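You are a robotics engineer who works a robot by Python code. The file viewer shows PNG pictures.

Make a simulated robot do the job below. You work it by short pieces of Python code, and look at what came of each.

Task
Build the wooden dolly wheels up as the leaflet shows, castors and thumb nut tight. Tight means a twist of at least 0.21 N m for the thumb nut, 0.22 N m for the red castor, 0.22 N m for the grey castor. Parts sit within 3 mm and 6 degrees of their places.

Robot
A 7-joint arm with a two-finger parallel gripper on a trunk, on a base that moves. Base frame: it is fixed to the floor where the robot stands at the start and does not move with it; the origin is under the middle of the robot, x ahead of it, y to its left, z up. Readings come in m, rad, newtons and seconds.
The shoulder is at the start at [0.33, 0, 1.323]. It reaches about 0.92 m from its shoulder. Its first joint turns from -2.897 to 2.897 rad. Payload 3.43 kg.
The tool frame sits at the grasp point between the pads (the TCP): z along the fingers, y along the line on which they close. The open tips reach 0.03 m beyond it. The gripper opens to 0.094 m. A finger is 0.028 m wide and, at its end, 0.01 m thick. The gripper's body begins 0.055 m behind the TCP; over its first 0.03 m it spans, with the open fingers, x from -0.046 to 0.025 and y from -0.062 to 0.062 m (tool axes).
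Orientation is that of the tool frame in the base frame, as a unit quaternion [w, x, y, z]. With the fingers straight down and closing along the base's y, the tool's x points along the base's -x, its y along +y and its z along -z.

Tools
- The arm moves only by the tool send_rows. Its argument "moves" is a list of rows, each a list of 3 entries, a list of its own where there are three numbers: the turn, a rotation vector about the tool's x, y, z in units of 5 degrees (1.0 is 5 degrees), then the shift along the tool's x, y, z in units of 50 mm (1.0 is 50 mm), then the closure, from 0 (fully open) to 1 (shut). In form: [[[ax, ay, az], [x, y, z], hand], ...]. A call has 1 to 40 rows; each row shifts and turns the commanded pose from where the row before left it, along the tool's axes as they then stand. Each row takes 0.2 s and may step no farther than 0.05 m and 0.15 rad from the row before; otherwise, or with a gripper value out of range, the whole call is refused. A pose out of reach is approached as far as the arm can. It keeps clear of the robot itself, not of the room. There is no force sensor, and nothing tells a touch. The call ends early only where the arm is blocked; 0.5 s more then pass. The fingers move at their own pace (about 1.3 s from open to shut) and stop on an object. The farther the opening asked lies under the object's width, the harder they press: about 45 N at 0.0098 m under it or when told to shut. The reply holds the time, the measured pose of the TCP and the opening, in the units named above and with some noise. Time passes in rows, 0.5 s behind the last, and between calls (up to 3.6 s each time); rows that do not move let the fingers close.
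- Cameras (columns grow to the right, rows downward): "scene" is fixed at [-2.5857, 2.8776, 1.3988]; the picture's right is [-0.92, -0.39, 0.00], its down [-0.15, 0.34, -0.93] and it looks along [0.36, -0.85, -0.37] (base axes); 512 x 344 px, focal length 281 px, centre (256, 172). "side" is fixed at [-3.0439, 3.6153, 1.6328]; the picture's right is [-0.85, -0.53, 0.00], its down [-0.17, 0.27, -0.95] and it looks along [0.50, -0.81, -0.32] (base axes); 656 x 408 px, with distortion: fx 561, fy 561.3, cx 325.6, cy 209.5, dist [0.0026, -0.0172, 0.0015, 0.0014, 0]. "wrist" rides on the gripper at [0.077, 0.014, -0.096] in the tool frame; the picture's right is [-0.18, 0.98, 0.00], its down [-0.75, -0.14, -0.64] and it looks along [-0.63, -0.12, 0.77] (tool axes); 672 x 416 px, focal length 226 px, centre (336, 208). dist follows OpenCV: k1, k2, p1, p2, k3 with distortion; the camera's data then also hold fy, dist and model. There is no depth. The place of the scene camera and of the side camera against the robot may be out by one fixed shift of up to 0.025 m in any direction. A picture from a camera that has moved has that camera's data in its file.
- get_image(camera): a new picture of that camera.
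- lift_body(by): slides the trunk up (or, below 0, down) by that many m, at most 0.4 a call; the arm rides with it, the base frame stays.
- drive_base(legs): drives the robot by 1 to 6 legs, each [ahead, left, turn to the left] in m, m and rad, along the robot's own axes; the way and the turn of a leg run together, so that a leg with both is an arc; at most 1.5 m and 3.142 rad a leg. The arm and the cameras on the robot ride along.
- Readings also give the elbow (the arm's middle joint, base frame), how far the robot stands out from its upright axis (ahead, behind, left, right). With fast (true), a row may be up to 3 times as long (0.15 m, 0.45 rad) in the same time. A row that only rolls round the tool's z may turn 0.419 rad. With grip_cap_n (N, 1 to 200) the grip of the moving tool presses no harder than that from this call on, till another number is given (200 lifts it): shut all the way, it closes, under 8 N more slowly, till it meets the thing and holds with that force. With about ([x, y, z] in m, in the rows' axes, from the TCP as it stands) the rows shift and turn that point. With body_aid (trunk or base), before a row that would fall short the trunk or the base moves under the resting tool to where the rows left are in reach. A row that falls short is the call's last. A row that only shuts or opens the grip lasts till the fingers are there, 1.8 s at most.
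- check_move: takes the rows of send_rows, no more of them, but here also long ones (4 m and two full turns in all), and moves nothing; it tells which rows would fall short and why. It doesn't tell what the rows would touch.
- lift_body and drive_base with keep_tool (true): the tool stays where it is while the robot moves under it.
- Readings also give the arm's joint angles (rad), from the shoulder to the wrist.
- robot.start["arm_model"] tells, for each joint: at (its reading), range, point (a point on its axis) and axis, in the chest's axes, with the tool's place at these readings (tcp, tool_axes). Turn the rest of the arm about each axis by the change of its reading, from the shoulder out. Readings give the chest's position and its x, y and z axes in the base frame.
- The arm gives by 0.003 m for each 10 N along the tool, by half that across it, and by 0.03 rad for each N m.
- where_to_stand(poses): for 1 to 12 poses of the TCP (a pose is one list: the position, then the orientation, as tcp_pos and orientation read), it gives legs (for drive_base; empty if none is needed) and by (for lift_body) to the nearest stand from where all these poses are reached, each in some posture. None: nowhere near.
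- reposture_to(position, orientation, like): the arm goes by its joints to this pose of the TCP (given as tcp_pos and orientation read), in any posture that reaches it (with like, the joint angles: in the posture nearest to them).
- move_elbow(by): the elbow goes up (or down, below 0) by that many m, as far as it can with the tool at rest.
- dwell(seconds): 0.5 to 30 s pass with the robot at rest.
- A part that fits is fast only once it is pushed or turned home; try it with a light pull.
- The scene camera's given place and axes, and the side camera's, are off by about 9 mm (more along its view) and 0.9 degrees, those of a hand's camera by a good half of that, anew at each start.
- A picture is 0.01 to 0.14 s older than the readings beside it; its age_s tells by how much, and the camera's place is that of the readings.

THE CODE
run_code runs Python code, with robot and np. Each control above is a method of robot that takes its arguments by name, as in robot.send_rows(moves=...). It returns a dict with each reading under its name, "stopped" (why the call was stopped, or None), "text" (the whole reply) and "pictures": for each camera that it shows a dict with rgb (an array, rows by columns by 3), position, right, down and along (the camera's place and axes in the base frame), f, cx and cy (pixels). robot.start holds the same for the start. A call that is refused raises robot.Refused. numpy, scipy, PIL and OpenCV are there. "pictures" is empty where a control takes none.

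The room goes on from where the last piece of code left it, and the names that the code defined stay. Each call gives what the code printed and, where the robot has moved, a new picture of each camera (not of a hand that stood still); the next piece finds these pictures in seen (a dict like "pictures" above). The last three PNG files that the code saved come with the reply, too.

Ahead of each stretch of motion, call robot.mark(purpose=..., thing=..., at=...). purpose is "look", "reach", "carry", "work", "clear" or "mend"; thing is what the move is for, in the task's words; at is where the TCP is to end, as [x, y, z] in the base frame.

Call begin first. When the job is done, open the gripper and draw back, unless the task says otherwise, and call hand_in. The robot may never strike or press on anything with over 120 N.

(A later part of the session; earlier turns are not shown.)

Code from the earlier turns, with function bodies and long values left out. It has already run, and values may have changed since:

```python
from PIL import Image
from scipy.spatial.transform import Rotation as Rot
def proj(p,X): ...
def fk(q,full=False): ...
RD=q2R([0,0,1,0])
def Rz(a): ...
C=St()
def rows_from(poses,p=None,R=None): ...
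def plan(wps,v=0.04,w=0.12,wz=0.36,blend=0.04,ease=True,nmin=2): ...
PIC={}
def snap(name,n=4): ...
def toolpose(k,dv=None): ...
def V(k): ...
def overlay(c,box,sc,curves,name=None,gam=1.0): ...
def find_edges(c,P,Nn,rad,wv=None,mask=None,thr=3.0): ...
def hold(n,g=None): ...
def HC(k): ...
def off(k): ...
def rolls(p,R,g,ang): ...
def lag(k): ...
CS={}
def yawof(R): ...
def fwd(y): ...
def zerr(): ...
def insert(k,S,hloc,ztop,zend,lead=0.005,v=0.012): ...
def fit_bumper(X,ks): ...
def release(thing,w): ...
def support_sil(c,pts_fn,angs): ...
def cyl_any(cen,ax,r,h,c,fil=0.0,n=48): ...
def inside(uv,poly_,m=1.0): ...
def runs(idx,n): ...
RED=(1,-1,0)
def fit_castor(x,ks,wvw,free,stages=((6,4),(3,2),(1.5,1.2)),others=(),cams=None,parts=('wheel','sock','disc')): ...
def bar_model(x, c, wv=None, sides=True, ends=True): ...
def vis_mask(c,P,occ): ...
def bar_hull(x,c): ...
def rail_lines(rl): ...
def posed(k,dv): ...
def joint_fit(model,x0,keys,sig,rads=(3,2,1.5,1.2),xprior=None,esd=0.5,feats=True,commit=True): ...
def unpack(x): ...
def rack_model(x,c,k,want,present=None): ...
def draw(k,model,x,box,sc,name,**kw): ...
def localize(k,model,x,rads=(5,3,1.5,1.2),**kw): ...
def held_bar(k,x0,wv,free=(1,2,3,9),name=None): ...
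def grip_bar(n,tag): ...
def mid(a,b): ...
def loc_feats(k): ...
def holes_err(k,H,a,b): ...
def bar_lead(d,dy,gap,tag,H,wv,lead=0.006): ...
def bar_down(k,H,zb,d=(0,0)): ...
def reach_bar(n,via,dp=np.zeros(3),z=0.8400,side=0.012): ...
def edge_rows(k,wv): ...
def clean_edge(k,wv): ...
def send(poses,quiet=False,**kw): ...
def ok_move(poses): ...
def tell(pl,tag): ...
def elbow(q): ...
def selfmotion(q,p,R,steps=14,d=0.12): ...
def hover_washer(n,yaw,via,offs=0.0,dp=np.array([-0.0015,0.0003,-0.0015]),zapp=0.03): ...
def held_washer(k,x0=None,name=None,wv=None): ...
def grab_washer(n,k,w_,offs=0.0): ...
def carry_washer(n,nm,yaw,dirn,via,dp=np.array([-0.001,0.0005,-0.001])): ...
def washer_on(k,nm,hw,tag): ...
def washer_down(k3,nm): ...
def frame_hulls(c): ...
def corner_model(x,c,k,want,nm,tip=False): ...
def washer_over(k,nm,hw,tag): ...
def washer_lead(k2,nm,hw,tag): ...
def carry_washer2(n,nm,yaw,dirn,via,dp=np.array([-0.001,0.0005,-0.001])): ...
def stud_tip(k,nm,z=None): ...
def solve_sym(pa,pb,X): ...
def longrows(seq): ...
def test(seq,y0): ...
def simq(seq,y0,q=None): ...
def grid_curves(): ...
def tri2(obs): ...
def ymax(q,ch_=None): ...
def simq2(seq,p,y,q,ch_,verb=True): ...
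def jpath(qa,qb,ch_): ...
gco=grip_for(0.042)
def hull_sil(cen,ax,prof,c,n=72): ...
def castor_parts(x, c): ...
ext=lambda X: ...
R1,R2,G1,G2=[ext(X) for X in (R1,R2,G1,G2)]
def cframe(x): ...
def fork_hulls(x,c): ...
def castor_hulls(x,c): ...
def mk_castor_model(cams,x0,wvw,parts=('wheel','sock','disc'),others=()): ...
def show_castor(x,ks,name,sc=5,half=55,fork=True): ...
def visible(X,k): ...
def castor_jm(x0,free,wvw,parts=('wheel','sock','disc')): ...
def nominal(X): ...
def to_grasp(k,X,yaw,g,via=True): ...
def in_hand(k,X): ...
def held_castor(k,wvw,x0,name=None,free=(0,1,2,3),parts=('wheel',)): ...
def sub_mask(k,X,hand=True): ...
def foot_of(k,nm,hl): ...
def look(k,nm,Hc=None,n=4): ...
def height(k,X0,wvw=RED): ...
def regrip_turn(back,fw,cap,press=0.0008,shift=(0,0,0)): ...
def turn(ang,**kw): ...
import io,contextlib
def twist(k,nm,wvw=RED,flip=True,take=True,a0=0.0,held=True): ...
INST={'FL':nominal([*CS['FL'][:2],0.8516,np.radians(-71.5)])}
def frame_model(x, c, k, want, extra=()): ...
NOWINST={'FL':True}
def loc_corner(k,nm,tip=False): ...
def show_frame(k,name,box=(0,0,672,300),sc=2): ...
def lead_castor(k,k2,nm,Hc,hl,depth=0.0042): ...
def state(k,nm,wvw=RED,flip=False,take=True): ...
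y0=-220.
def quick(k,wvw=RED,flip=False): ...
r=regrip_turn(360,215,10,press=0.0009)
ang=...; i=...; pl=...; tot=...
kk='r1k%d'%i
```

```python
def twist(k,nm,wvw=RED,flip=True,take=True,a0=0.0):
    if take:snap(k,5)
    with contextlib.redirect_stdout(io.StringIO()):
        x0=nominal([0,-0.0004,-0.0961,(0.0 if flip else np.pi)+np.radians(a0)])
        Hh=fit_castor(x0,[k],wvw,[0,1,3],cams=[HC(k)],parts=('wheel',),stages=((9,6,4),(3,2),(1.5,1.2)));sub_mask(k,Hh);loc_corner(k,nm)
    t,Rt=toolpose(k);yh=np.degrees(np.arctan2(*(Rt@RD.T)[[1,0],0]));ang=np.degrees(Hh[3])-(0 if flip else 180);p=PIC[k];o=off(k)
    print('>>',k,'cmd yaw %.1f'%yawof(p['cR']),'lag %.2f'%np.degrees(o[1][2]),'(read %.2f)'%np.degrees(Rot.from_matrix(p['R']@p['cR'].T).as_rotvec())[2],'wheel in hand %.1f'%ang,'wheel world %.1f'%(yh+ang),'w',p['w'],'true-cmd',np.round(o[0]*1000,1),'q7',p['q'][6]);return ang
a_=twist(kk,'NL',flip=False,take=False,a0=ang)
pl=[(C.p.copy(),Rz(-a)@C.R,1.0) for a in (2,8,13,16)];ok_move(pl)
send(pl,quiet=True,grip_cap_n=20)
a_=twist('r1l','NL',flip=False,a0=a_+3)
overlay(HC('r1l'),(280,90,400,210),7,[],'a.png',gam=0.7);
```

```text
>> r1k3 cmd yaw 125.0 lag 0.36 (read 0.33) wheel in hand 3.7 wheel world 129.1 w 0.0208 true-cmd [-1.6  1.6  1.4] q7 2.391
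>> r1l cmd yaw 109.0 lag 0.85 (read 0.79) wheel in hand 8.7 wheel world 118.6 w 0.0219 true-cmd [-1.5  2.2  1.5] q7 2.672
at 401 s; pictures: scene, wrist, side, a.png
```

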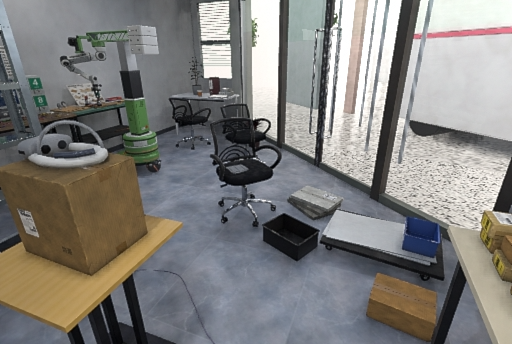

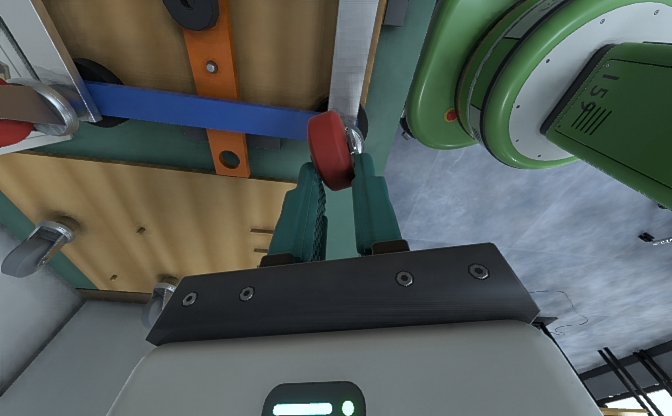

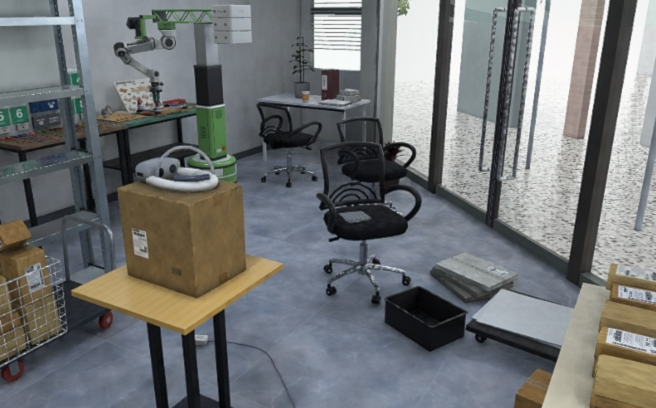

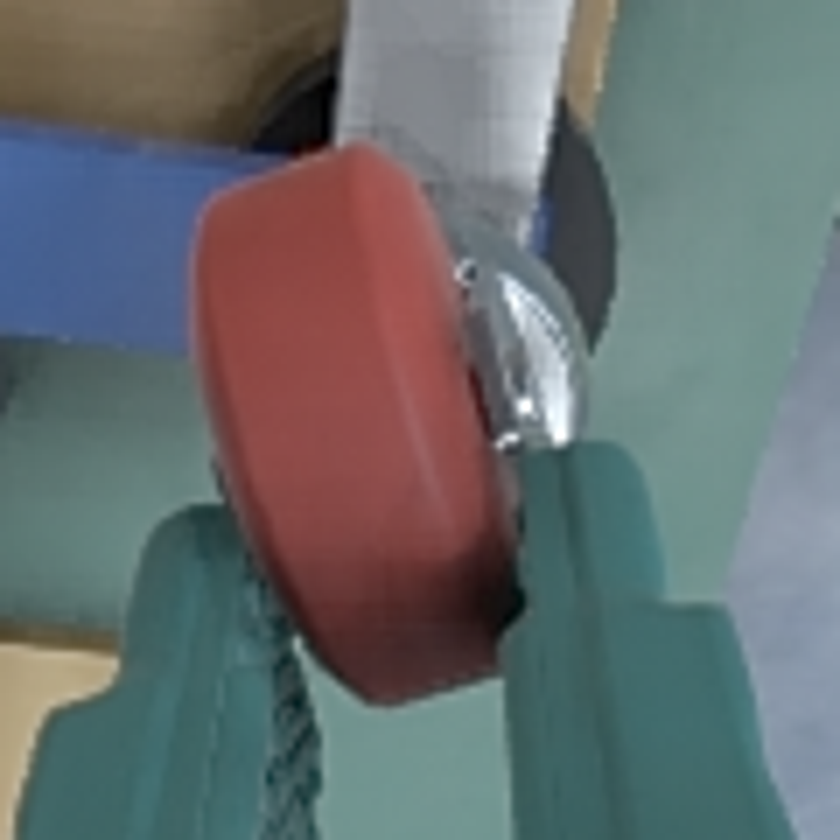

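```python
robot.mark(purpose='clear',thing='red castor',at=list(C.p+[0,0,0.04]))
send(hold(1,gco),quiet=True)
a_=twist('r1m','NL',flip=False,a0=a_)
X=nominal([*CS['NL'][:2],0.8516,np.radians(118.6+180)]);X=fit_castor(X,['r1m'],RED,[0,1,2,3],parts=('wheel',));print(np.round((X[:3]-[*CS['NL'][:2],0.8516])*1000,2),np.degrees(X[3]))
INST['NL']=X.copy();NOWINST['NL']=True
show_castor(X,['r1m'],'a.png',sc=7,half=65)
print(C.p,C.last['joint angles'],C.last['elbow'])
G1=nominal(G1);G2=nominal(G2)
show_castor(G1,['r2a','r2e','r2f'],'b.png',sc=4,half=55)
show_castor(G2,['r2f','r2q5','r1l'],'c.png',sc=4,half=55)
```

```text
>> r1m cmd yaw 109.0 lag -0.20 (read -0.13) wheel in hand 8.9 wheel world 117.7 w 0.0421 true-cmd [-1.2  1.9  2.1] q7 2.676
  fit n 74 med res 0.127
[-0.09 -0.31 -0.12] 298.042147544083
[0.7028 0.3063 0.9467] [-0.958, 1.513, 2.56, 2.365, -0.712, -0.998, 2.676] [0.7838, 0.559, 1.354]
at 401 s; pictures: scene, wrist, side, a.png, b.png, c.png
```

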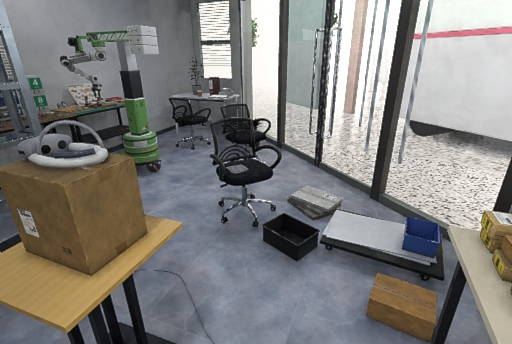

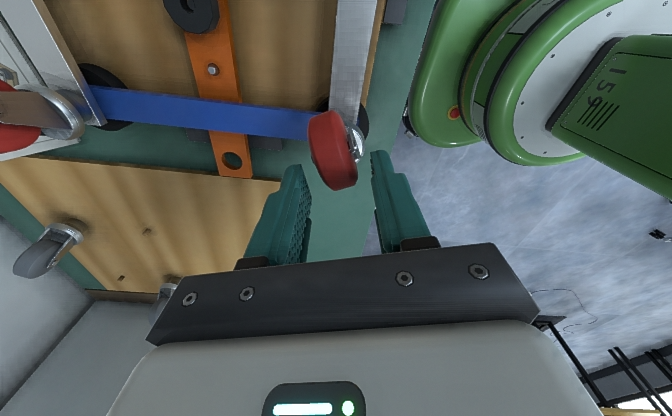

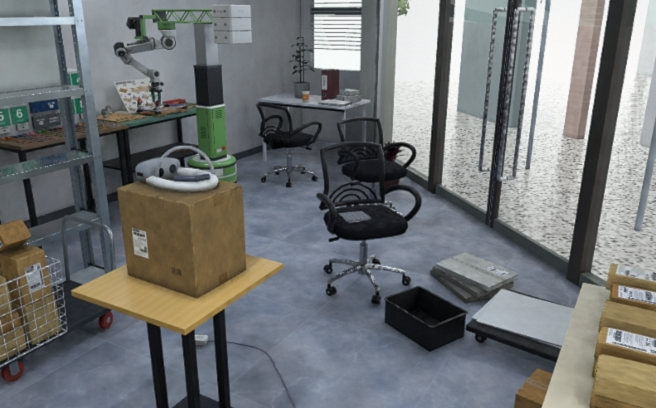

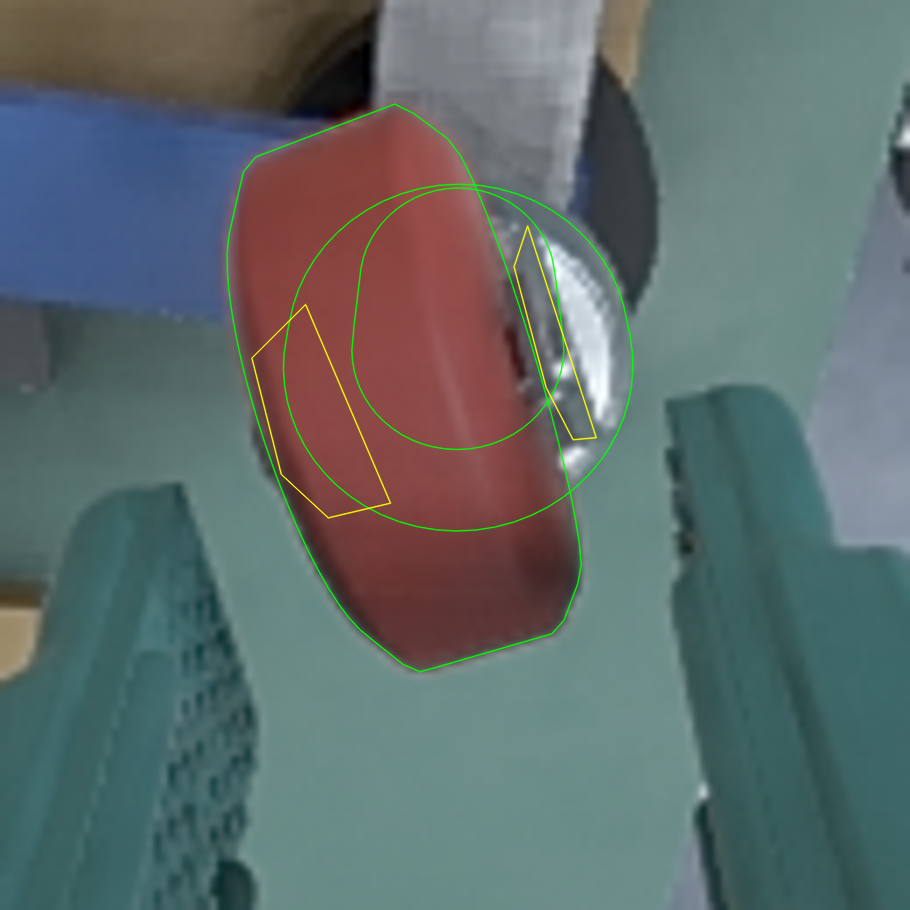

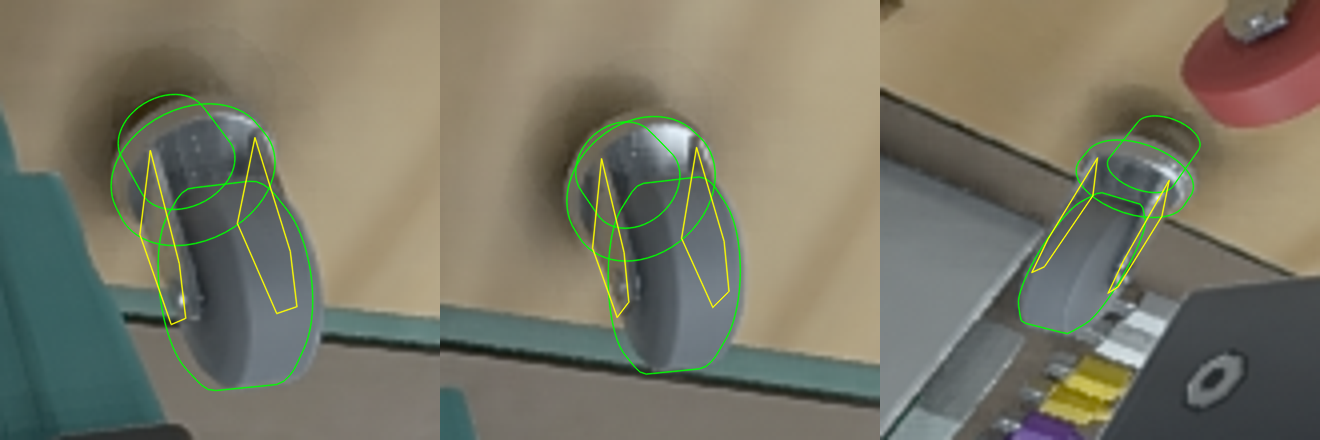

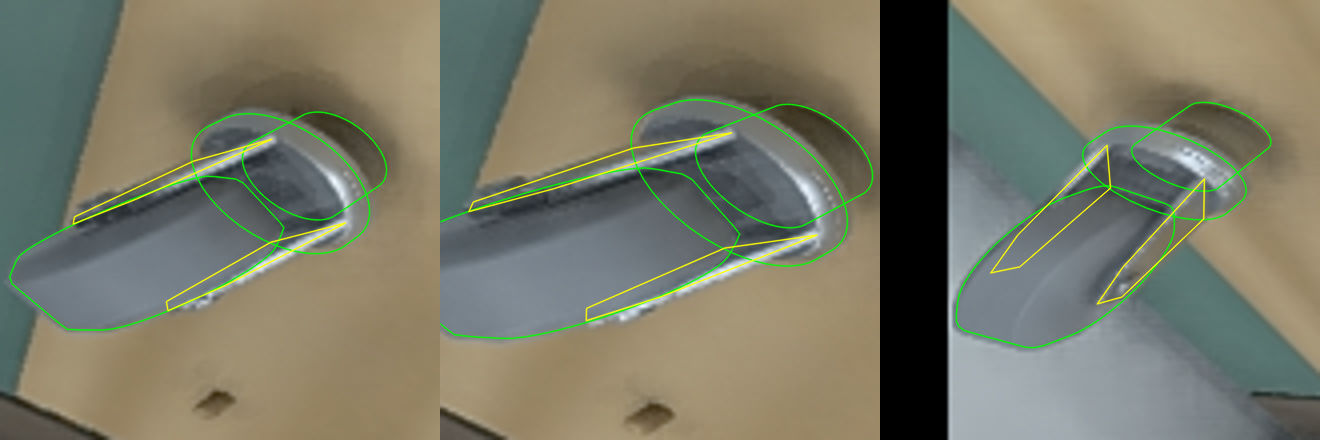

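```python
GREY=(-1,0,1)
G2=fit_castor(G2.copy(),['r2f','r2q5','r2j','r2m'],GREY,[0,1,3],parts=('wheel',));print(G2[:2],np.degrees(G2[3]))
G1=fit_castor(G1.copy(),['r2a','r2e','r2c'],GREY,[0,1,3],parts=('wheel',));print(G1[:2],np.degrees(G1[3]))
y0=-251.;q=np.array(C.last['joint angles']);ch=np.array(C.last['chest position'])
yg=np.degrees(G2[3])-180;Wp=np.r_[G2[:2],0.936]+0.018*fwd(yg);S=[*CS['FR'][:2],0.95]
pre=[(C.p+[0,0,0.03],y0),([0.78,0.37,0.985],y0+35),([1.0,0.475,0.96],yg-10),(Wp,yg),([*G2[:2],0.904],yg)]
test(pre,y0)
qg=simq2(pre,C.p,y0,q,ch)
for ys in (100,115,130):
    print(ys);simq2([([*G2[:2],0.935],yg),([0.99,0.44,1.045],yg+50),([0.945,0.30,1.055],yg+110),([0.93,0.08,1.02],ys-20),(S,ys),(S,ys-360),(S,ys),(S,ys-410)],[*G2[:2],0.904],yg,qg,ch)
```

```text
fit n 55 med res 0.083
[1.0622 0.5142] 61.88101678724548
  fit n 73 med res 0.403
[0.9564 0.6449] 105.2933252886384
every row is in reach
[0.703 0.306 0.977] -251.0 [-0.96  1.57  2.52  2.43 -0.76 -1.01  2.67] elbow [0.779 0.562 1.38 ] ymax 0.344 e 0.0000
[0.78  0.37  0.985] -216.0 [-1.14  1.69  2.43  2.21 -1.08 -0.83  2.56] elbow [0.727 0.597 1.425] ymax 0.440 e 0.0000
[1.    0.475 0.96 ] -128.11898321275453 [-1.07  1.49  2.19  1.36 -1.62 -0.94  1.94] elbow [0.752 0.579 1.356] ymax 0.584 e 0.0000
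[1.054 0.498 0.936] -118.11898321275453 [-0.96  1.38  2.15  1.03 -1.71 -0.98  1.98] elbow [0.781 0.548 1.32 ] ymax 0.610 e 0.0000
[1.062 0.514 0.904] -118.11898321275453 [-0.92  1.3   2.14  0.86 -1.74 -0.97  2.1 ] elbow [0.787 0.532 1.291] ymax 0.626 e 0.0000
100
[1.062 0.514 0.935] -118.11898321275453 [-0.95  1.36  2.13  0.95 -1.73 -0.99  2.05] elbow [0.783 0.545 1.314] ymax 0.626 e 0.0000
[0.99  0.44  1.045] -68.11898321275453 [-1.08  1.68  2.16  1.59 -1.69 -0.98  0.75] elbow [0.752 0.583 1.429] ymax 0.546 e 0.0000
[0.945 0.3   1.055] -8.118983212754529 [-0.87  1.75  2.18  1.87 -1.57 -0.94 -0.81] elbow [0.811 0.532 1.453] ymax 0.385 e 0.0000
[0.93 0.08 1.02] 80 [-0.35  1.56  2.08  1.73 -1.47 -1.07 -2.8 ] elbow [0.909 0.367 1.387] ymax 0.138 e 0.0000
[ 0.93  -0.006  0.95 ] 100 [-0.26  1.    1.63  1.47 -1.01 -1.47 -3.  ] elbow [0.861 0.313 1.209] ymax 0.061 e 0.0000
[ 0.93  -0.006  0.95 ] -260 [-0.04  1.49  2.22  1.43 -1.57 -0.91  3.  ] elbow [0.918 0.255 1.356] ymax 0.050 e 0.0340
[ 0.93  -0.006  0.95 ] 100 [ 0.17  1.69  2.57  1.45 -1.98 -0.58 -3.  ] elbow [0.913 0.188 1.423] ymax 0.044 e 0.0354
[ 0.93  -0.006  0.95 ] -310 [-0.04  1.49  2.23  1.44 -1.57 -0.91  3.  ] elbow [0.918 0.255 1.357] ymax 0.050 e 0.2948
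115
[1.062 0.514 0.935] -118.11898321275453 [-0.95  1.36  2.13  0.95 -1.73 -0.99  2.05] elbow [0.783 0.545 1.314] ymax 0.626 e 0.0000
[0.99  0.44  1.045] -68.11898321275453 [-1.08  1.68  2.16  1.59 -1.69 -0.98  0.75] elbow [0.752 0.583 1.429] ymax 0.546 e 0.0000
[0.945 0.3   1.055] -8.118983212754529 [-0.87  1.75  2.18  1.87 -1.57 -0.94 -0.81] elbow [0.811 0.532 1.453] ymax 0.385 e 0.0000
[0.93 0.08 1.02] 95 [-0.46  1.33  1.86  1.73 -1.28 -1.34 -3.  ] elbow [0.887 0.396 1.312] ymax 0.142 e 0.0002
[ 0.93  -0.006  0.95 ] 115 [-0.24  0.65  1.19  1.53 -0.61 -1.76 -3.  ] elbow [0.787 0.293 1.123] ymax 0.076 e 0.0000
[ 0.93  -0.006  0.95 ] -245 [-0.14  1.33  2.    1.44 -1.36 -1.12  2.88] elbow [0.907 0.287 1.304] ymax 0.052 e 0.0000
[ 0.93  -0.006  0.95 ] 115 [-0.24  0.65  1.19  1.53 -0.61 -1.76 -3.  ] elbow [0.787 0.293 1.123] ymax 0.076 e 0.0000
[ 0.93  -0.006  0.95 ] -295 [-0.04  1.49  2.23  1.44 -1.57 -0.91  3.  ] elbow [0.918 0.255 1.357] ymax 0.050 e 0.2165
130
[1.062 0.514 0.935] -118.11898321275453 [-0.95  1.36  2.13  0.95 -1.73 -0.99  2.05] elbow [0.783 0.545 1.314] ymax 0.626 e 0.0000
[0.99  0.44  1.045] -68.11898321275453 [-1.08  1.68  2.16  1.59 -1.69 -0.98  0.75] elbow [0.752 0.583 1.429] ymax 0.546 e 0.0000
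[0.945 0.3   1.055] -8.118983212754529 [-0.87  1.75  2.18  1.87 -1.57 -0.94 -0.81] elbow [0.811 0.532 1.453] ymax 0.385 e 0.0000
[0.93 0.08 1.02] 110 [-0.54  0.84  1.42  1.78 -0.87 -1.82 -3.  ] elbow [0.809 0.384 1.167] ymax 0.158 e 0.0000
[ 0.93  -0.006  0.95 ] 130 [-0.02  0.42  0.71  1.59 -0.28 -1.9  -3.  ] elbow [0.727 0.25  1.082] ymax 0.089 e 0.0000
[ 0.93  -0.006  0.95 ] -230 [-0.21  1.19  1.83  1.45 -1.21 -1.28  2.67] elbow [0.89  0.304 1.262] ymax 0.055 e 0.0000
[ 0.93  -0.006  0.95 ] 130 [-0.02  0.42  0.71  1.59 -0.28 -1.9  -3.  ] elbow [0.727 0.25  1.082] ymax 0.089 e 0.0000
[ 0.93  -0.006  0.95 ] -280 [-0.04  1.49  2.23  1.44 -1.57 -0.91  3.  ] elbow [0.918 0.255 1.356] ymax 0.050 e 0.1383
at 401 s; pictures: scene, wrist, side
```

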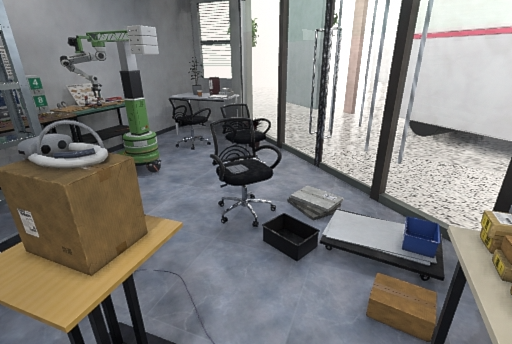

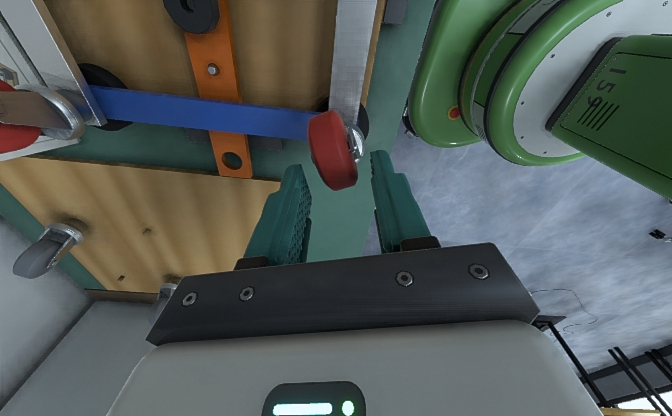

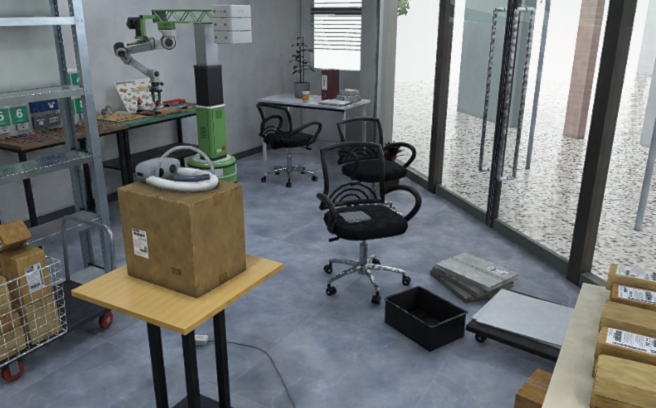

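```python
yg=np.degrees(G2[3]);Wp=np.r_[G2[:2],0.936]-0.03*fwd(yg)
for f1,f2 in ((0.35,0.8),(0.6,0.9)):
    pre=[(C.p+[0,0,0.028],y0),([0.77,0.35,0.98],y0+f1*(yg-y0)),([0.93,0.43,0.965],y0+f2*(yg-y0)),(Wp,yg),([*G2[:2],0.904],yg)]
    print(f1,f2);qg=simq2(pre,C.p,y0,q,ch)
    for ys in (120,):
        post=[([*G2[:2],0.935],yg),([0.99,0.44,1.045],yg+10),([0.945,0.30,1.055],yg+25),([0.93,0.08,1.02],ys-10),(S,ys)]
        simq2(post+[(S,ys-360)],[*G2[:2],0.904],yg,qg,ch);test(pre+post,y0)
        post=[([*G2[:2],0.935],yg),([0.93,0.46,0.975],yg+15),([0.82,0.33,0.985],yg+30),([0.86,0.12,0.985],ys-10),(S,ys)]
        simq2(post+[(S,ys-360)],[*G2[:2],0.904],yg,qg,ch);test(pre+post,y0)
```

```text
0.35 0.8
[0.703 0.306 0.975] -251.0 [-0.96  1.57  2.52  2.43 -0.75 -1.01  2.67] elbow [0.779 0.562 1.378] ymax 0.344 e 0.0000
[0.77 0.35 0.98] -141.49164412446407 [-1.49  1.31  2.17  2.25 -0.97 -1.3   1.54] elbow [0.609 0.619 1.293] ymax 0.436 e 0.0000
[0.93  0.43  0.965] -0.6951865702036173 [-1.46  0.82  1.56  1.73 -0.83 -1.69 -0.2 ] elbow [0.615 0.536 1.156] ymax 0.541 e 0.0000
[1.048 0.488 0.936] 61.88101678724548 [-1.05  0.8   1.1   1.16 -0.69 -1.59 -0.98] elbow [0.716 0.495 1.164] ymax 0.599 e 0.0000
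[1.062 0.514 0.904] 61.88101678724548 [-0.98  0.83  1.05  0.93 -0.7  -1.46 -0.88] elbow [0.737 0.49  1.173] ymax 0.625 e 0.0000
[1.062 0.514 0.935] 61.88101678724548 [-1.01  0.85  1.06  1.02 -0.71 -1.54 -0.91] elbow [0.732 0.499 1.178] ymax 0.625 e 0.0000
[0.99  0.44  1.045] 71.88101678724547 [-1.2   0.77  1.11  1.66 -0.73 -1.95 -1.35] elbow [0.679 0.509 1.154] ymax 0.552 e 0.0000
[0.945 0.3   1.055] 86.88101678724547 [-1.12  0.75  1.31  1.93 -0.81 -2.01 -2.04] elbow [0.696 0.487 1.144] ymax 0.403 e 0.0000
[0.93 0.08 1.02] 110 [-0.5   0.63  1.19  1.81 -0.65 -1.99 -2.82] elbow [0.769 0.351 1.119] ymax 0.167 e 0.0000
[ 0.93  -0.006  0.95 ] 120 [-0.2   0.56  1.05  1.55 -0.5  -1.82 -3.  ] elbow [0.766 0.28  1.106] ymax 0.081 e 0.0000
[ 0.93  -0.006  0.95 ] -240 [-0.16  1.29  1.96  1.44 -1.32 -1.16  2.8 ] elbow [0.903 0.292 1.294] ymax 0.053 e 0.0000
every row is in reach
[1.062 0.514 0.935] 61.88101678724548 [-1.01  0.85  1.06  1.02 -0.71 -1.54 -0.91] elbow [0.732 0.499 1.178] ymax 0.625 e 0.0000
[0.93  0.46  0.975] 76.88101678724547 [-1.48  0.6   1.27  1.74 -0.6  -1.88 -1.28] elbow [0.605 0.484 1.109] ymax 0.572 e 0.0000
[0.82  0.33  0.985] 91.88101678724547 [-1.91  0.51  1.85  2.22 -0.54 -2.01 -1.83] elbow [0.526 0.443 1.08 ] ymax 0.440 e 0.0000
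[0.86  0.12  0.985] 110 [-0.91  0.47  1.51  2.03 -0.53 -2.01 -2.75] elbow [0.684 0.382 1.08 ] ymax 0.211 e 0.0000
[ 0.93  -0.006  0.95 ] 120 [-0.2   0.56  1.05  1.55 -0.5  -1.82 -3.  ] elbow [0.766 0.28  1.106] ymax 0.081 e 0.0000
[ 0.93  -0.006  0.95 ] -240 [-0.16  1.29  1.96  1.44 -1.32 -1.16  2.8 ] elbow [0.903 0.292 1.294] ymax 0.053 e 0.0000
every row is in reach
0.6 0.9
[0.703 0.306 0.975] -251.0 [-0.96  1.57  2.52  2.43 -0.75 -1.01  2.67] elbow [0.779 0.562 1.378] ymax 0.344 e 0.0000
[0.77 0.35 0.98] -63.271389927652734 [-1.82  0.93  2.03  2.27 -0.81 -1.68  0.55] elbow [0.51  0.556 1.174] ymax 0.452 e 0.0000
[0.93  0.43  0.965] 30.592915108520913 [-1.46  0.53  1.28  1.78 -0.54 -1.9  -0.49] elbow [0.606 0.462 1.095] ymax 0.542 e 0.0000
[1.048 0.488 0.936] 61.88101678724548 [-1.    0.71  0.89  1.19 -0.53 -1.66 -0.89] elbow [0.715 0.471 1.143] ymax 0.599 e 0.0000
[1.062 0.514 0.904] 61.88101678724548 [-0.93  0.75  0.85  0.96 -0.54 -1.53 -0.81] elbow [0.735 0.471 1.156] ymax 0.624 e 0.0000
[1.062 0.514 0.935] 61.88101678724548 [-0.96  0.77  0.85  1.05 -0.55 -1.61 -0.84] elbow [0.731 0.479 1.159] ymax 0.624 e 0.0000
[0.99  0.44  1.045] 71.88101678724547 [-1.16  0.7   1.    1.67 -0.64 -2.01 -1.28] elbow [0.68  0.49  1.138] ymax 0.552 e 0.0000
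[0.945 0.3   1.055] 86.88101678724547 [-1.12  0.75  1.31  1.93 -0.81 -2.01 -2.04] elbow [0.696 0.487 1.144] ymax 0.403 e 0.0000
[0.93 0.08 1.02] 110 [-0.5   0.63  1.19  1.81 -0.65 -1.99 -2.82] elbow [0.769 0.351 1.119] ymax 0.167 e 0.0000
[ 0.93  -0.006  0.95 ] 120 [-0.2   0.56  1.05  1.55 -0.5  -1.82 -3.  ] elbow [0.766 0.28  1.106] ymax 0.081 e 0.0000
[ 0.93  -0.006  0.95 ] -240 [-0.16  1.29  1.96  1.44 -1.32 -1.16  2.8 ] elbow [0.903 0.292 1.294] ymax 0.053 e 0.0000
every row is in reach
[1.062 0.514 0.935] 61.88101678724548 [-0.96  0.77  0.85  1.05 -0.55 -1.61 -0.84] elbow [0.731 0.479 1.159] ymax 0.624 e 0.0000
[0.93  0.46  0.975] 76.88101678724547 [-1.39  0.43  1.03  1.78 -0.4  -1.98 -1.1 ] elbow [0.612 0.435 1.081] ymax 0.570 e 0.0000
[0.82  0.33  0.985] 91.88101678724547 [-1.91  0.51  1.85  2.22 -0.54 -2.01 -1.83] elbow [0.526 0.443 1.08 ] ymax 0.440 e 0.0000
[0.86  0.12  0.985] 110 [-0.91  0.47  1.51  2.03 -0.53 -2.01 -2.75] elbow [0.684 0.382 1.08 ] ymax 0.211 e 0.0000
[ 0.93  -0.006  0.95 ] 120 [-0.2   0.56  1.05  1.55 -0.5  -1.82 -3.  ] elbow [0.766 0.28  1.106] ymax 0.081 e 0.0000
[ 0.93  -0.006  0.95 ] -240 [-0.16  1.29  1.96  1.44 -1.32 -1.16  2.8 ] elbow [0.903 0.292 1.294] ymax 0.053 e 0.0000
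every row is in reach
at 401 s; pictures: scene, wrist, side
```

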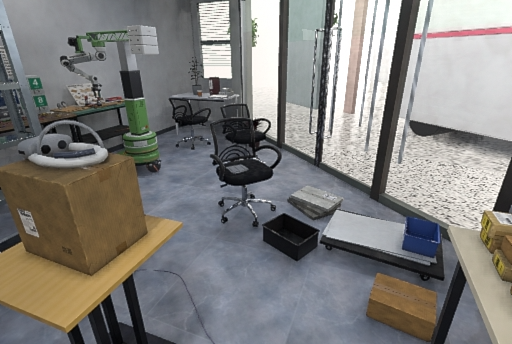

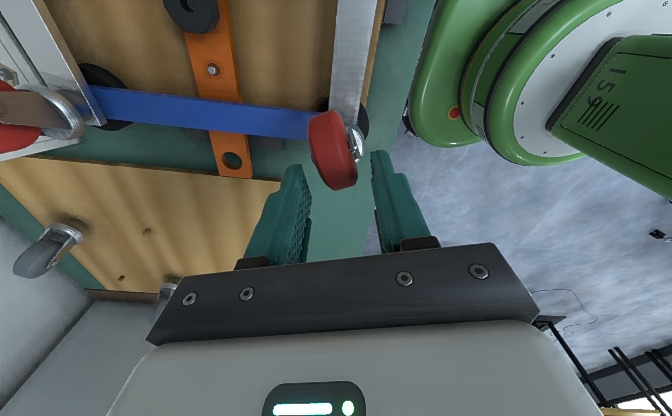

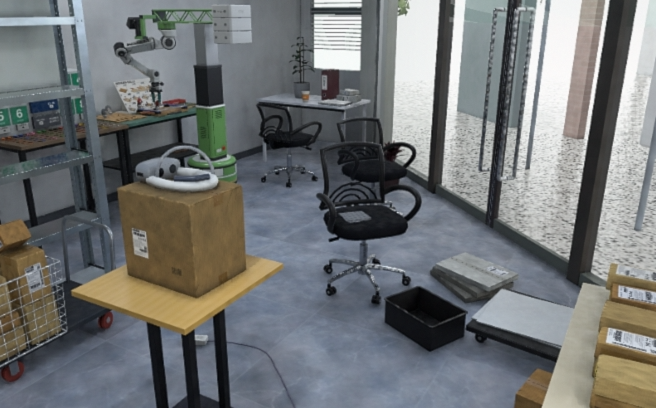

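```python
def locker_gap(q,ch_):
    p,R,pts,axs=fk(q,True);w=pts[5]-axs[5]*0.065+ch_;A=pts[4]+ch_;best=9
    for u in np.linspace(0,1,12):
        X=A+(w-A)*u;d=np.array([max(0.95-X[0],0),max(0.76-X[1],0),max(X[2]-1.21,0)]);best=min(best,np.linalg.norm(d)-0.047)
    return best
yg=np.degrees(G1[3]);Wp=np.r_[G1[:2],0.936]-0.03*fwd(yg)
for f1,f2 in ((0.35,0.8),(0.5,0.88)):
    pre=[(C.p+[0,0,0.028],y0),([0.76,0.37,0.98],y0+f1*(yg-y0)),([0.89,0.52,0.965],y0+f2*(yg-y0)),(Wp,yg),([*G1[:2],0.904],yg)]
    print(f1,f2);qg=simq2(pre,C.p,y0,q,ch);print('locker gap',locker_gap(qg,ch))
    for nm,ys in (('NR',110),('FR',125)):
        S=[*CS[nm][:2],0.95]
        post=[([*G1[:2],0.935],yg),([0.92,0.57,0.975],yg),([0.815,0.33,0.985],yg),([0.5*(0.81+S[0]),0.12,0.985],ys-5),(S,ys)]
        simq2(post+[(S,ys-360),(S,ys-410)],[*G1[:2],0.904],yg,qg,ch);test(pre+post,y0)
```

```text
0.35 0.8
[0.703 0.306 0.975] -251.0 [-0.96  1.57  2.52  2.43 -0.75 -1.01  2.67] elbow [0.779 0.562 1.378] ymax 0.344 e 0.0000
[0.76 0.37 0.98] -126.29733614897657 [-1.61  1.29  2.17  2.25 -0.96 -1.33  1.39] elbow [0.568 0.621 1.285] ymax 0.462 e 0.0000
[0.89  0.52  0.965] 34.03466023091073 [-1.68  0.78  1.49  1.7  -0.79 -1.72 -0.52] elbow [0.559 0.535 1.147] ymax 0.632 e 0.0000
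[0.964 0.616 0.936] 105.2933252886384 [-1.33  0.76  1.03  1.19 -0.63 -1.63 -1.43] elbow [0.645 0.523 1.153] ymax 0.723 e 0.0000
[0.956 0.645 0.904] 105.2933252886384 [-1.31  0.77  1.    1.03 -0.63 -1.52 -1.33] elbow [0.649 0.525 1.156] ymax 0.749 e 0.0000
locker gap 0.016212019328054272
[0.956 0.645 0.935] 105.2933252886384 [-1.34  0.78  1.01  1.12 -0.64 -1.6  -1.36] elbow [0.644 0.531 1.161] ymax 0.750 e 0.0000
[0.92  0.57  0.975] 105.2933252886384 [-1.52  0.66  1.12  1.55 -0.61 -1.82 -1.52] elbow [0.597 0.509 1.127] ymax 0.679 e 0.0000
[0.815 0.33  0.985] 105.2933252886384 [-1.94  0.51  1.87  2.23 -0.54 -2.01 -2.06] elbow [0.521 0.442 1.08 ] ymax 0.440 e 0.0000
[0.76  0.12  0.985] 105 [-1.17  0.52  1.94  2.27 -0.53 -2.01 -2.9 ] elbow [0.648 0.415 1.08 ] ymax 0.199 e 0.0000
[ 0.71  -0.012  0.95 ] 110 [-0.84  0.19  1.84  2.08 -0.2  -2.01 -3.  ] elbow [0.616 0.29  1.043] ymax 0.065 e 0.0074
[ 0.71  -0.012  0.95 ] -250 [ 0.25  1.53  2.31  1.92 -1.22 -0.91  2.05] elbow [0.901 0.153 1.368] ymax -0.009 e 0.0000
[ 0.71  -0.012  0.95 ] -300 [ 0.36  1.63  2.43  1.92 -1.27 -0.75  2.85] elbow [0.889 0.115 1.402] ymax -0.013 e 0.0000
would fall short: row 12 (row 12: joint 6, 7 at its end (1 is at the shoulder); short by 0.061 m and 0.052 rad; another posture of the arm reaches the last pose; with body_aid the robot looks for a place from which the rows are in reach)
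[0.956 0.645 0.935] 105.2933252886384 [-1.34  0.78  1.01  1.12 -0.64 -1.6  -1.36] elbow [0.644 0.531 1.161] ymax 0.750 e 0.0000
[0.92  0.57  0.975] 105.2933252886384 [-1.52  0.66  1.12  1.55 -0.61 -1.82 -1.52] elbow [0.597 0.509 1.127] ymax 0.679 e 0.0000
[0.815 0.33  0.985] 105.2933252886384 [-1.94  0.51  1.87  2.23 -0.54 -2.01 -2.06] elbow [0.521 0.442 1.08 ] ymax 0.440 e 0.0000
[0.87  0.12  0.985] 120 [-0.87  0.47  1.46  2.01 -0.52 -2.01 -2.9 ] elbow [0.688 0.378 1.08 ] ymax 0.212 e 0.0000
[ 0.93  -0.006  0.95 ] 125 [-0.13  0.48  0.89  1.57 -0.39 -1.87 -3.  ] elbow [0.746 0.266 1.092] ymax 0.085 e 0.0000
[ 0.93  -0.006  0.95 ] -235 [-0.18  1.25  1.91  1.44 -1.27 -1.21  2.73] elbow [0.898 0.298 1.28 ] ymax 0.053 e 0.0000
[ 0.93  -0.006  0.95 ] -285 [-0.04  1.49  2.23  1.44 -1.57 -0.91  3.  ] elbow [0.918 0.255 1.357] ymax 0.050 e 0.1644
every row is in reach
0.5 0.88
[0.703 0.306 0.975] -251.0 [-0.96  1.57  2.52  2.43 -0.75 -1.01  2.67] elbow [0.779 0.562 1.378] ymax 0.344 e 0.0000
[0.76 0.37 0.98] -72.8533373556808 [-1.84  1.03  2.06  2.27 -0.86 -1.59  0.71] elbow [0.501 0.576 1.203] ymax 0.472 e 0.0000
[0.89  0.52  0.965] 62.53812625400178 [-1.66  0.55  1.25  1.74 -0.55 -1.88 -0.82] elbow [0.567 0.476 1.099] ymax 0.630 e 0.0000
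[0.964 0.616 0.936] 105.2933252886384 [-1.28  0.68  0.86  1.21 -0.5  -1.68 -1.35] elbow [0.65  0.504 1.137] ymax 0.721 e 0.0000
[0.956 0.645 0.904] 105.2933252886384 [-1.27  0.7   0.84  1.06 -0.5  -1.57 -1.27] elbow [0.654 0.508 1.142] ymax 0.747 e 0.0000
locker gap 0.019509976144928
[0.956 0.645 0.935] 105.2933252886384 [-1.29  0.71  0.84  1.14 -0.51 -1.65 -1.3 ] elbow [0.649 0.514 1.146] ymax 0.748 e 0.0000
[0.92  0.57  0.975] 105.2933252886384 [-1.45  0.56  0.95  1.58 -0.48 -1.89 -1.42] elbow [0.606 0.481 1.108] ymax 0.676 e 0.0000
[0.815 0.33  0.985] 105.2933252886384 [-1.94  0.51  1.87  2.23 -0.54 -2.01 -2.06] elbow [0.521 0.442 1.08 ] ymax 0.440 e 0.0000
[0.76  0.12  0.985] 105 [-1.17  0.52  1.94  2.27 -0.53 -2.01 -2.9 ] elbow [0.648 0.415 1.08 ] ymax 0.199 e 0.0000
[ 0.71  -0.012  0.95 ] 110 [-0.84  0.19  1.84  2.08 -0.2  -2.01 -3.  ] elbow [0.616 0.29  1.043] ymax 0.065 e 0.0074
[ 0.71  -0.012  0.95 ] -250 [ 0.25  1.53  2.31  1.92 -1.22 -0.91  2.05] elbow [0.901 0.153 1.368] ymax -0.009 e 0.0000
[ 0.71  -0.012  0.95 ] -300 [ 0.36  1.63  2.43  1.92 -1.27 -0.75  2.85] elbow [0.889 0.115 1.402] ymax -0.013 e 0.0000
would fall short: row 12 (row 12: joint 6, 7 at its end (1 is at the shoulder); short by 0.061 m and 0.052 rad; another posture of the arm reaches the last pose; with body_aid the robot looks for a place from which the rows are in reach)
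[0.956 0.645 0.935] 105.2933252886384 [-1.29  0.71  0.84  1.14 -0.51 -1.65 -1.3 ] elbow [0.649 0.514 1.146] ymax 0.748 e 0.0000
[0.92  0.57  0.975] 105.2933252886384 [-1.45  0.56  0.95  1.58 -0.48 -1.89 -1.42] elbow [0.606 0.481 1.108] ymax 0.676 e 0.0000
[0.815 0.33  0.985] 105.2933252886384 [-1.94  0.51  1.87  2.23 -0.54 -2.01 -2.06] elbow [0.521 0.442 1.08 ] ymax 0.440 e 0.0000
[0.87  0.12  0.985] 120 [-0.87  0.47  1.46  2.01 -0.52 -2.01 -2.9 ] elbow [0.688 0.378 1.08 ] ymax 0.212 e 0.0000
[ 0.93  -0.006  0.95 ] 125 [-0.13  0.48  0.89  1.57 -0.39 -1.87 -3.  ] elbow [0.746 0.266 1.092] ymax 0.085 e 0.0000
[ 0.93  -0.006  0.95 ] -235 [-0.18  1.25  1.91  1.44 -1.27 -1.21  2.73] elbow [0.898 0.298 1.28 ] ymax 0.053 e 0.0000
[ 0.93  -0.006  0.95 ] -285 [-0.04  1.49  2.23  1.44 -1.57 -0.91  3.  ] elbow [0.918 0.255 1.357] ymax 0.050 e 0.1644
every row is in reach
at 401 s; pictures: scene, wrist, side
```

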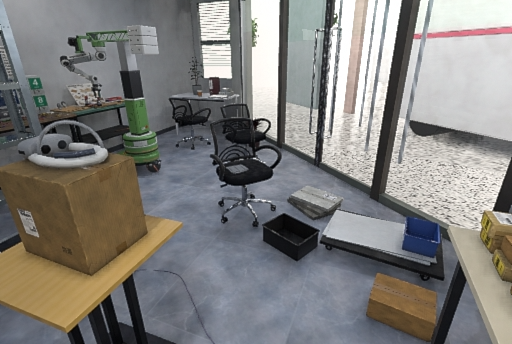

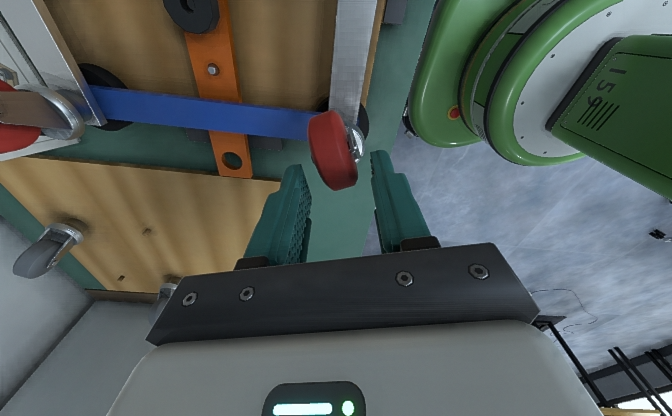

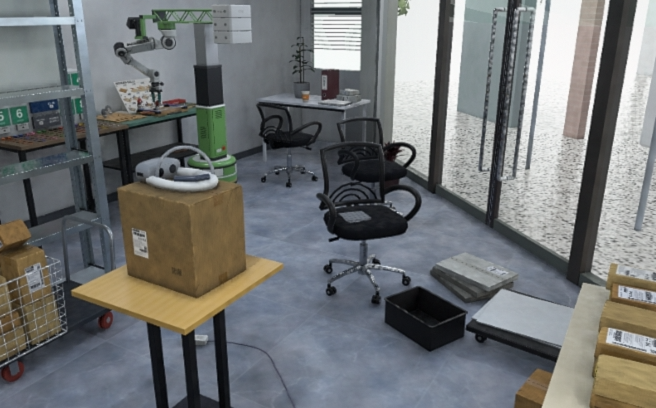

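```python
p0=C.p.copy()
def yawpath(pts,ys,g,n,ease=0.18):
    """smooth spline through pts with yaw ys (unwrapped), n rows"""
    from scipy.interpolate import PchipInterpolator as PI
    pts=np.array(pts);s=np.r_[0,np.cumsum(np.maximum(np.linalg.norm(np.diff(pts,axis=0),axis=1)/0.04,np.abs(np.diff(ys))/17.))];s/=s[-1]
    t=np.arange(1,n+1)/n;vv=np.minimum(1,np.minimum((t-0.5/n)/ease,(1-t+0.5/n)/ease));u=np.cumsum(vv)/vv.sum()
    P=PI(s,pts)(u);Y=PI(s,ys)(u);return [(P[i],Rz(Y[i])@RD,g) for i in range(n)]
up_=plan([(p0+[0,0,0.03],C.R,gco,0.02)])
send(up_,quiet=True)
robot.mark(purpose='reach',thing='grey castor',at=[G1[0],G1[1],0.904])
pl=yawpath([C.p,[0.76,0.37,0.983],[0.89,0.52,0.968],Wp],[y0,y0+0.5*(yg-y0),y0+0.88*(yg-y0),yg],gco,26)
rw=np.array([[np.abs(r_[0]).max()*5,np.linalg.norm(r_[1])*50] for r_ in rows_from(pl)]);print(rw.max(0))
t_=robot.check_move(moves=rows_from(pl))['text'];print(t_);assert 'every row' in t_
r=send(pl,fast=True);q=np.array(r['joint angles']);ch=np.array(r['chest position']);print(r['elbow'],r['stands out'][2]+r['robot x, y, heading'][1])
qg=simq2([([*G1[:2],0.904],yg)],C.p,yg,q,ch);print('locker gap at grasp',locker_gap(qg,ch))
snap('g1a',6);print(off('g1a'))
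X=fit_castor(G1.copy(),['g1a'],GREY,[0,1,3],parts=('wheel',));print(X[:2],np.degrees(X[3]));in_hand('g1a',X)
show_castor(X,['g1a'],'a.png',sc=9,half=50)
```

```text
[17.8924 36.6919]
every row is in reach
t 409.2 stop None tcp [0.9647 0.6167 0.9368] err mm [0.4 0.7 0.8] rot err deg [-0.18  0.14 -0.02] w 0.0421
   q [-1.325, 0.757, 1.023, 1.185, -0.628, -1.634, -1.426] chest [0.5497, 0.2702, 1.4087]
[0.6478, 0.5237, 1.1548] 0.7215
[0.956 0.645 0.904] 105.2933252886384 [-1.31  0.77  1.    1.03 -0.62 -1.52 -1.33] elbow [0.649 0.525 1.155] ymax 0.749 e 0.0000
locker gap at grasp 0.01624157716664046
(array([-0.0008,  0.002 ,  0.0004]), array([-0.0009,  0.0033, -0.0009]))
  fit n 26 med res 0.053
[0.9578 0.6458] 112.58425161383866
socket foot in hand mm [  28.36   -2.19 -128.84] wheel dir 7.34 axis [-0.    0.19]
at 409 s; pictures: scene, wrist, side, a.png
```

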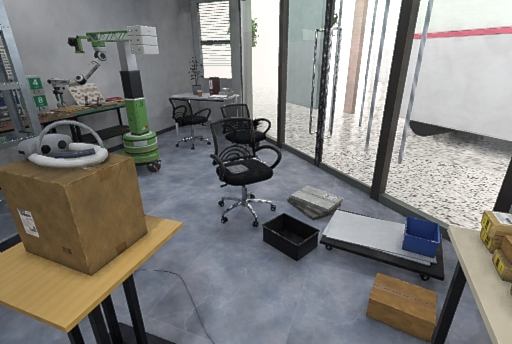

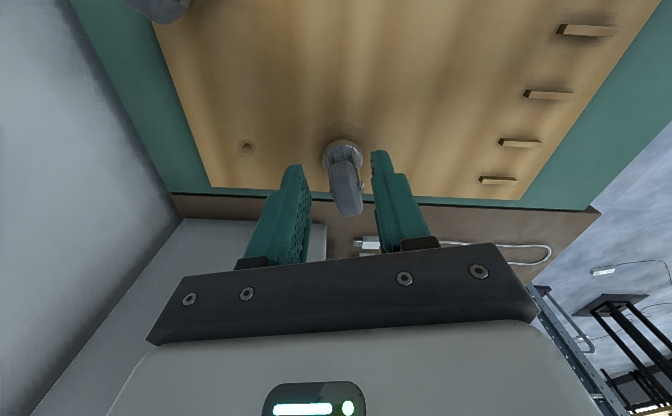

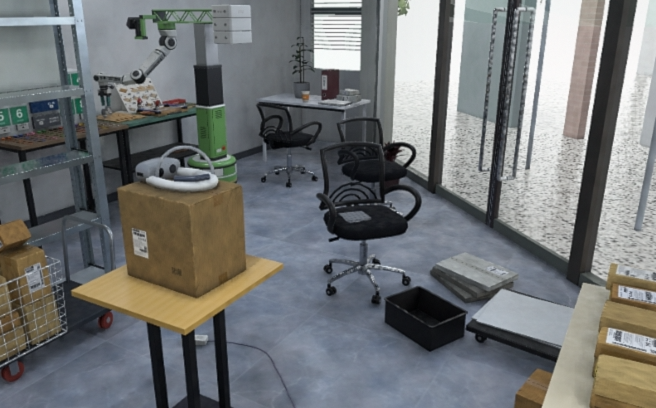

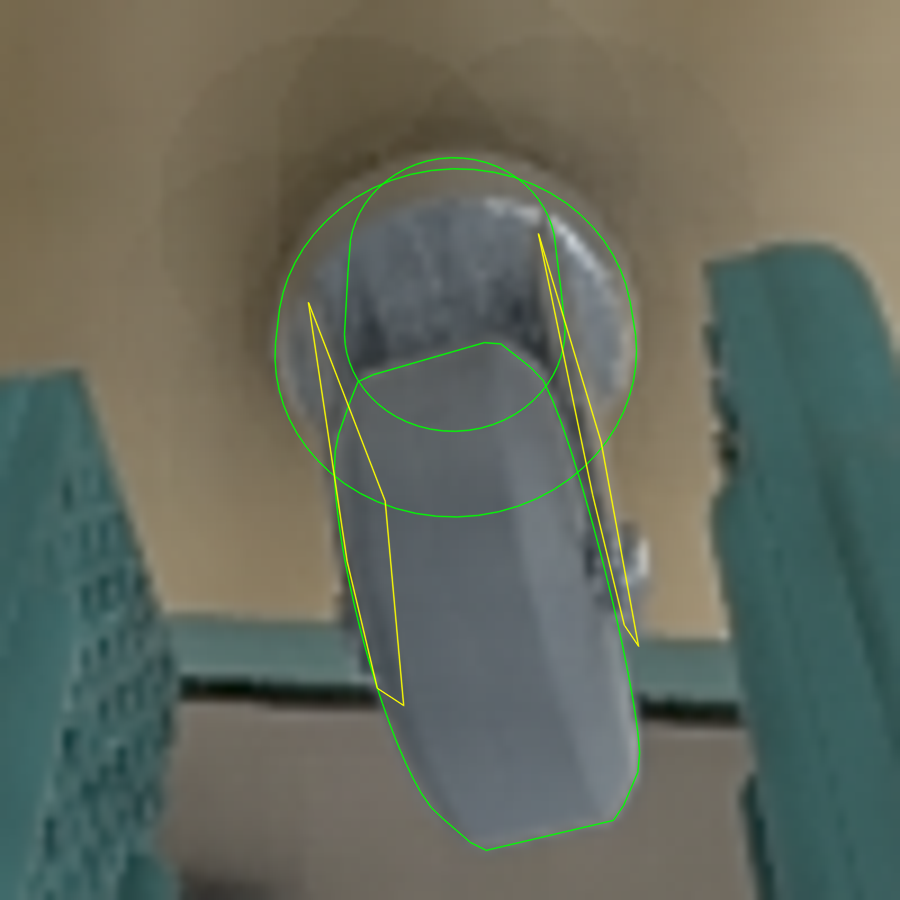

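```python
Xk=fit_castor(nominal([*CS['FL'][:2],0.8551,np.radians(328)]),['r2k','r2l'],RED,[0,1,2,3],parts=('wheel',));print((Xk[:3]-[*CS['FL'][:2],0.8516])*1000)
Xt=fit_castor(nominal([*CS['FL'][:2],0.8516,np.radians(-71.5)]),['r2t'],RED,[0,1,3],parts=('wheel',));print((Xt[:3]-[*CS['FL'][:2],0.8516])*1000)
def disc_arc(x,c,a=100):
    P,N=castor_parts(x,c)['disc'];o,f,l,ez=cframe(x);d=P-o;ang=np.degrees(np.arctan2(d@l,-(d@f)));i=np.argsort(ang);return P[i],N[i],ang[i]
for k_,X_ in (('r2k',Xk),('r2t',Xt),('g1a',X)):
    c=V(k_);P,N,ang=disc_arc(X_,c);q_,n_,ok=find_edges(c,P,N,2.5,None,thr=1.5);e=((q_-proj(c,P))*n_).sum(1);s=np.abs(ang)<115
    print(k_,' '.join('%d:%s'%(a,('%.1f'%v if o_ else '-')) for a,v,o_ in zip(ang[s][::2],e[s][::2],ok[s][::2])))
ims=[]
for k_,X_ in (('r2k',Xk),('r2t',Xt),('g1a',X)):
    c=V(k_);u=proj(c,X_[:3]+[0,0,0.024]).astype(int);ims.append(overlay(c,(u[0]-30,u[1]-30,u[0]+30,u[1]+30),8,[(disc_arc(X_,c)[0],(0,255,0))],gam=0.7))
Image.fromarray(np.hstack(ims)).save('a.png')
```

```text
fit n 141 med res 0.159
[-0.1278  0.1428  3.3647]
  fit n 69 med res 0.163
[0.3661 0.4086 0.    ]
r2k -114:-2.1 -102:-1.4 -91:-1.8 -80:-0.4 -69:0.0 -58:-1.6 -47:-2.3 -36:- -24:- -12:1.8 0:- 12:- 24:1.6 37:1.8 49:1.5 61:- 72:1.0 83:0.4 94:0.2 105:-0.2
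r2t -109:2.3 -97:-1.5 -85:- -74:-1.3 -63:-1.5 -52:-1.7 -41:-2.1 -30:- -18:- -7:1.6 5:1.3 17:- 30:1.1 42:- 55:1.1 66:0.8 78:0.5 89:0.0 100:-0.1 111:-0.6
g1a -110:-0.9 -98:-2.2 -87:-0.5 -76:-0.3 -66:0.2 -55:0.4 -44:0.7 -33:1.0 -21:1.5 -9:1.8 3:1.9 16:1.9 29:- 42:-2.4 54:-1.7 65:-2.0 77:-1.8 88:0.7 98:0.2 109:-0.3
at 409 s; pictures: a.png
```

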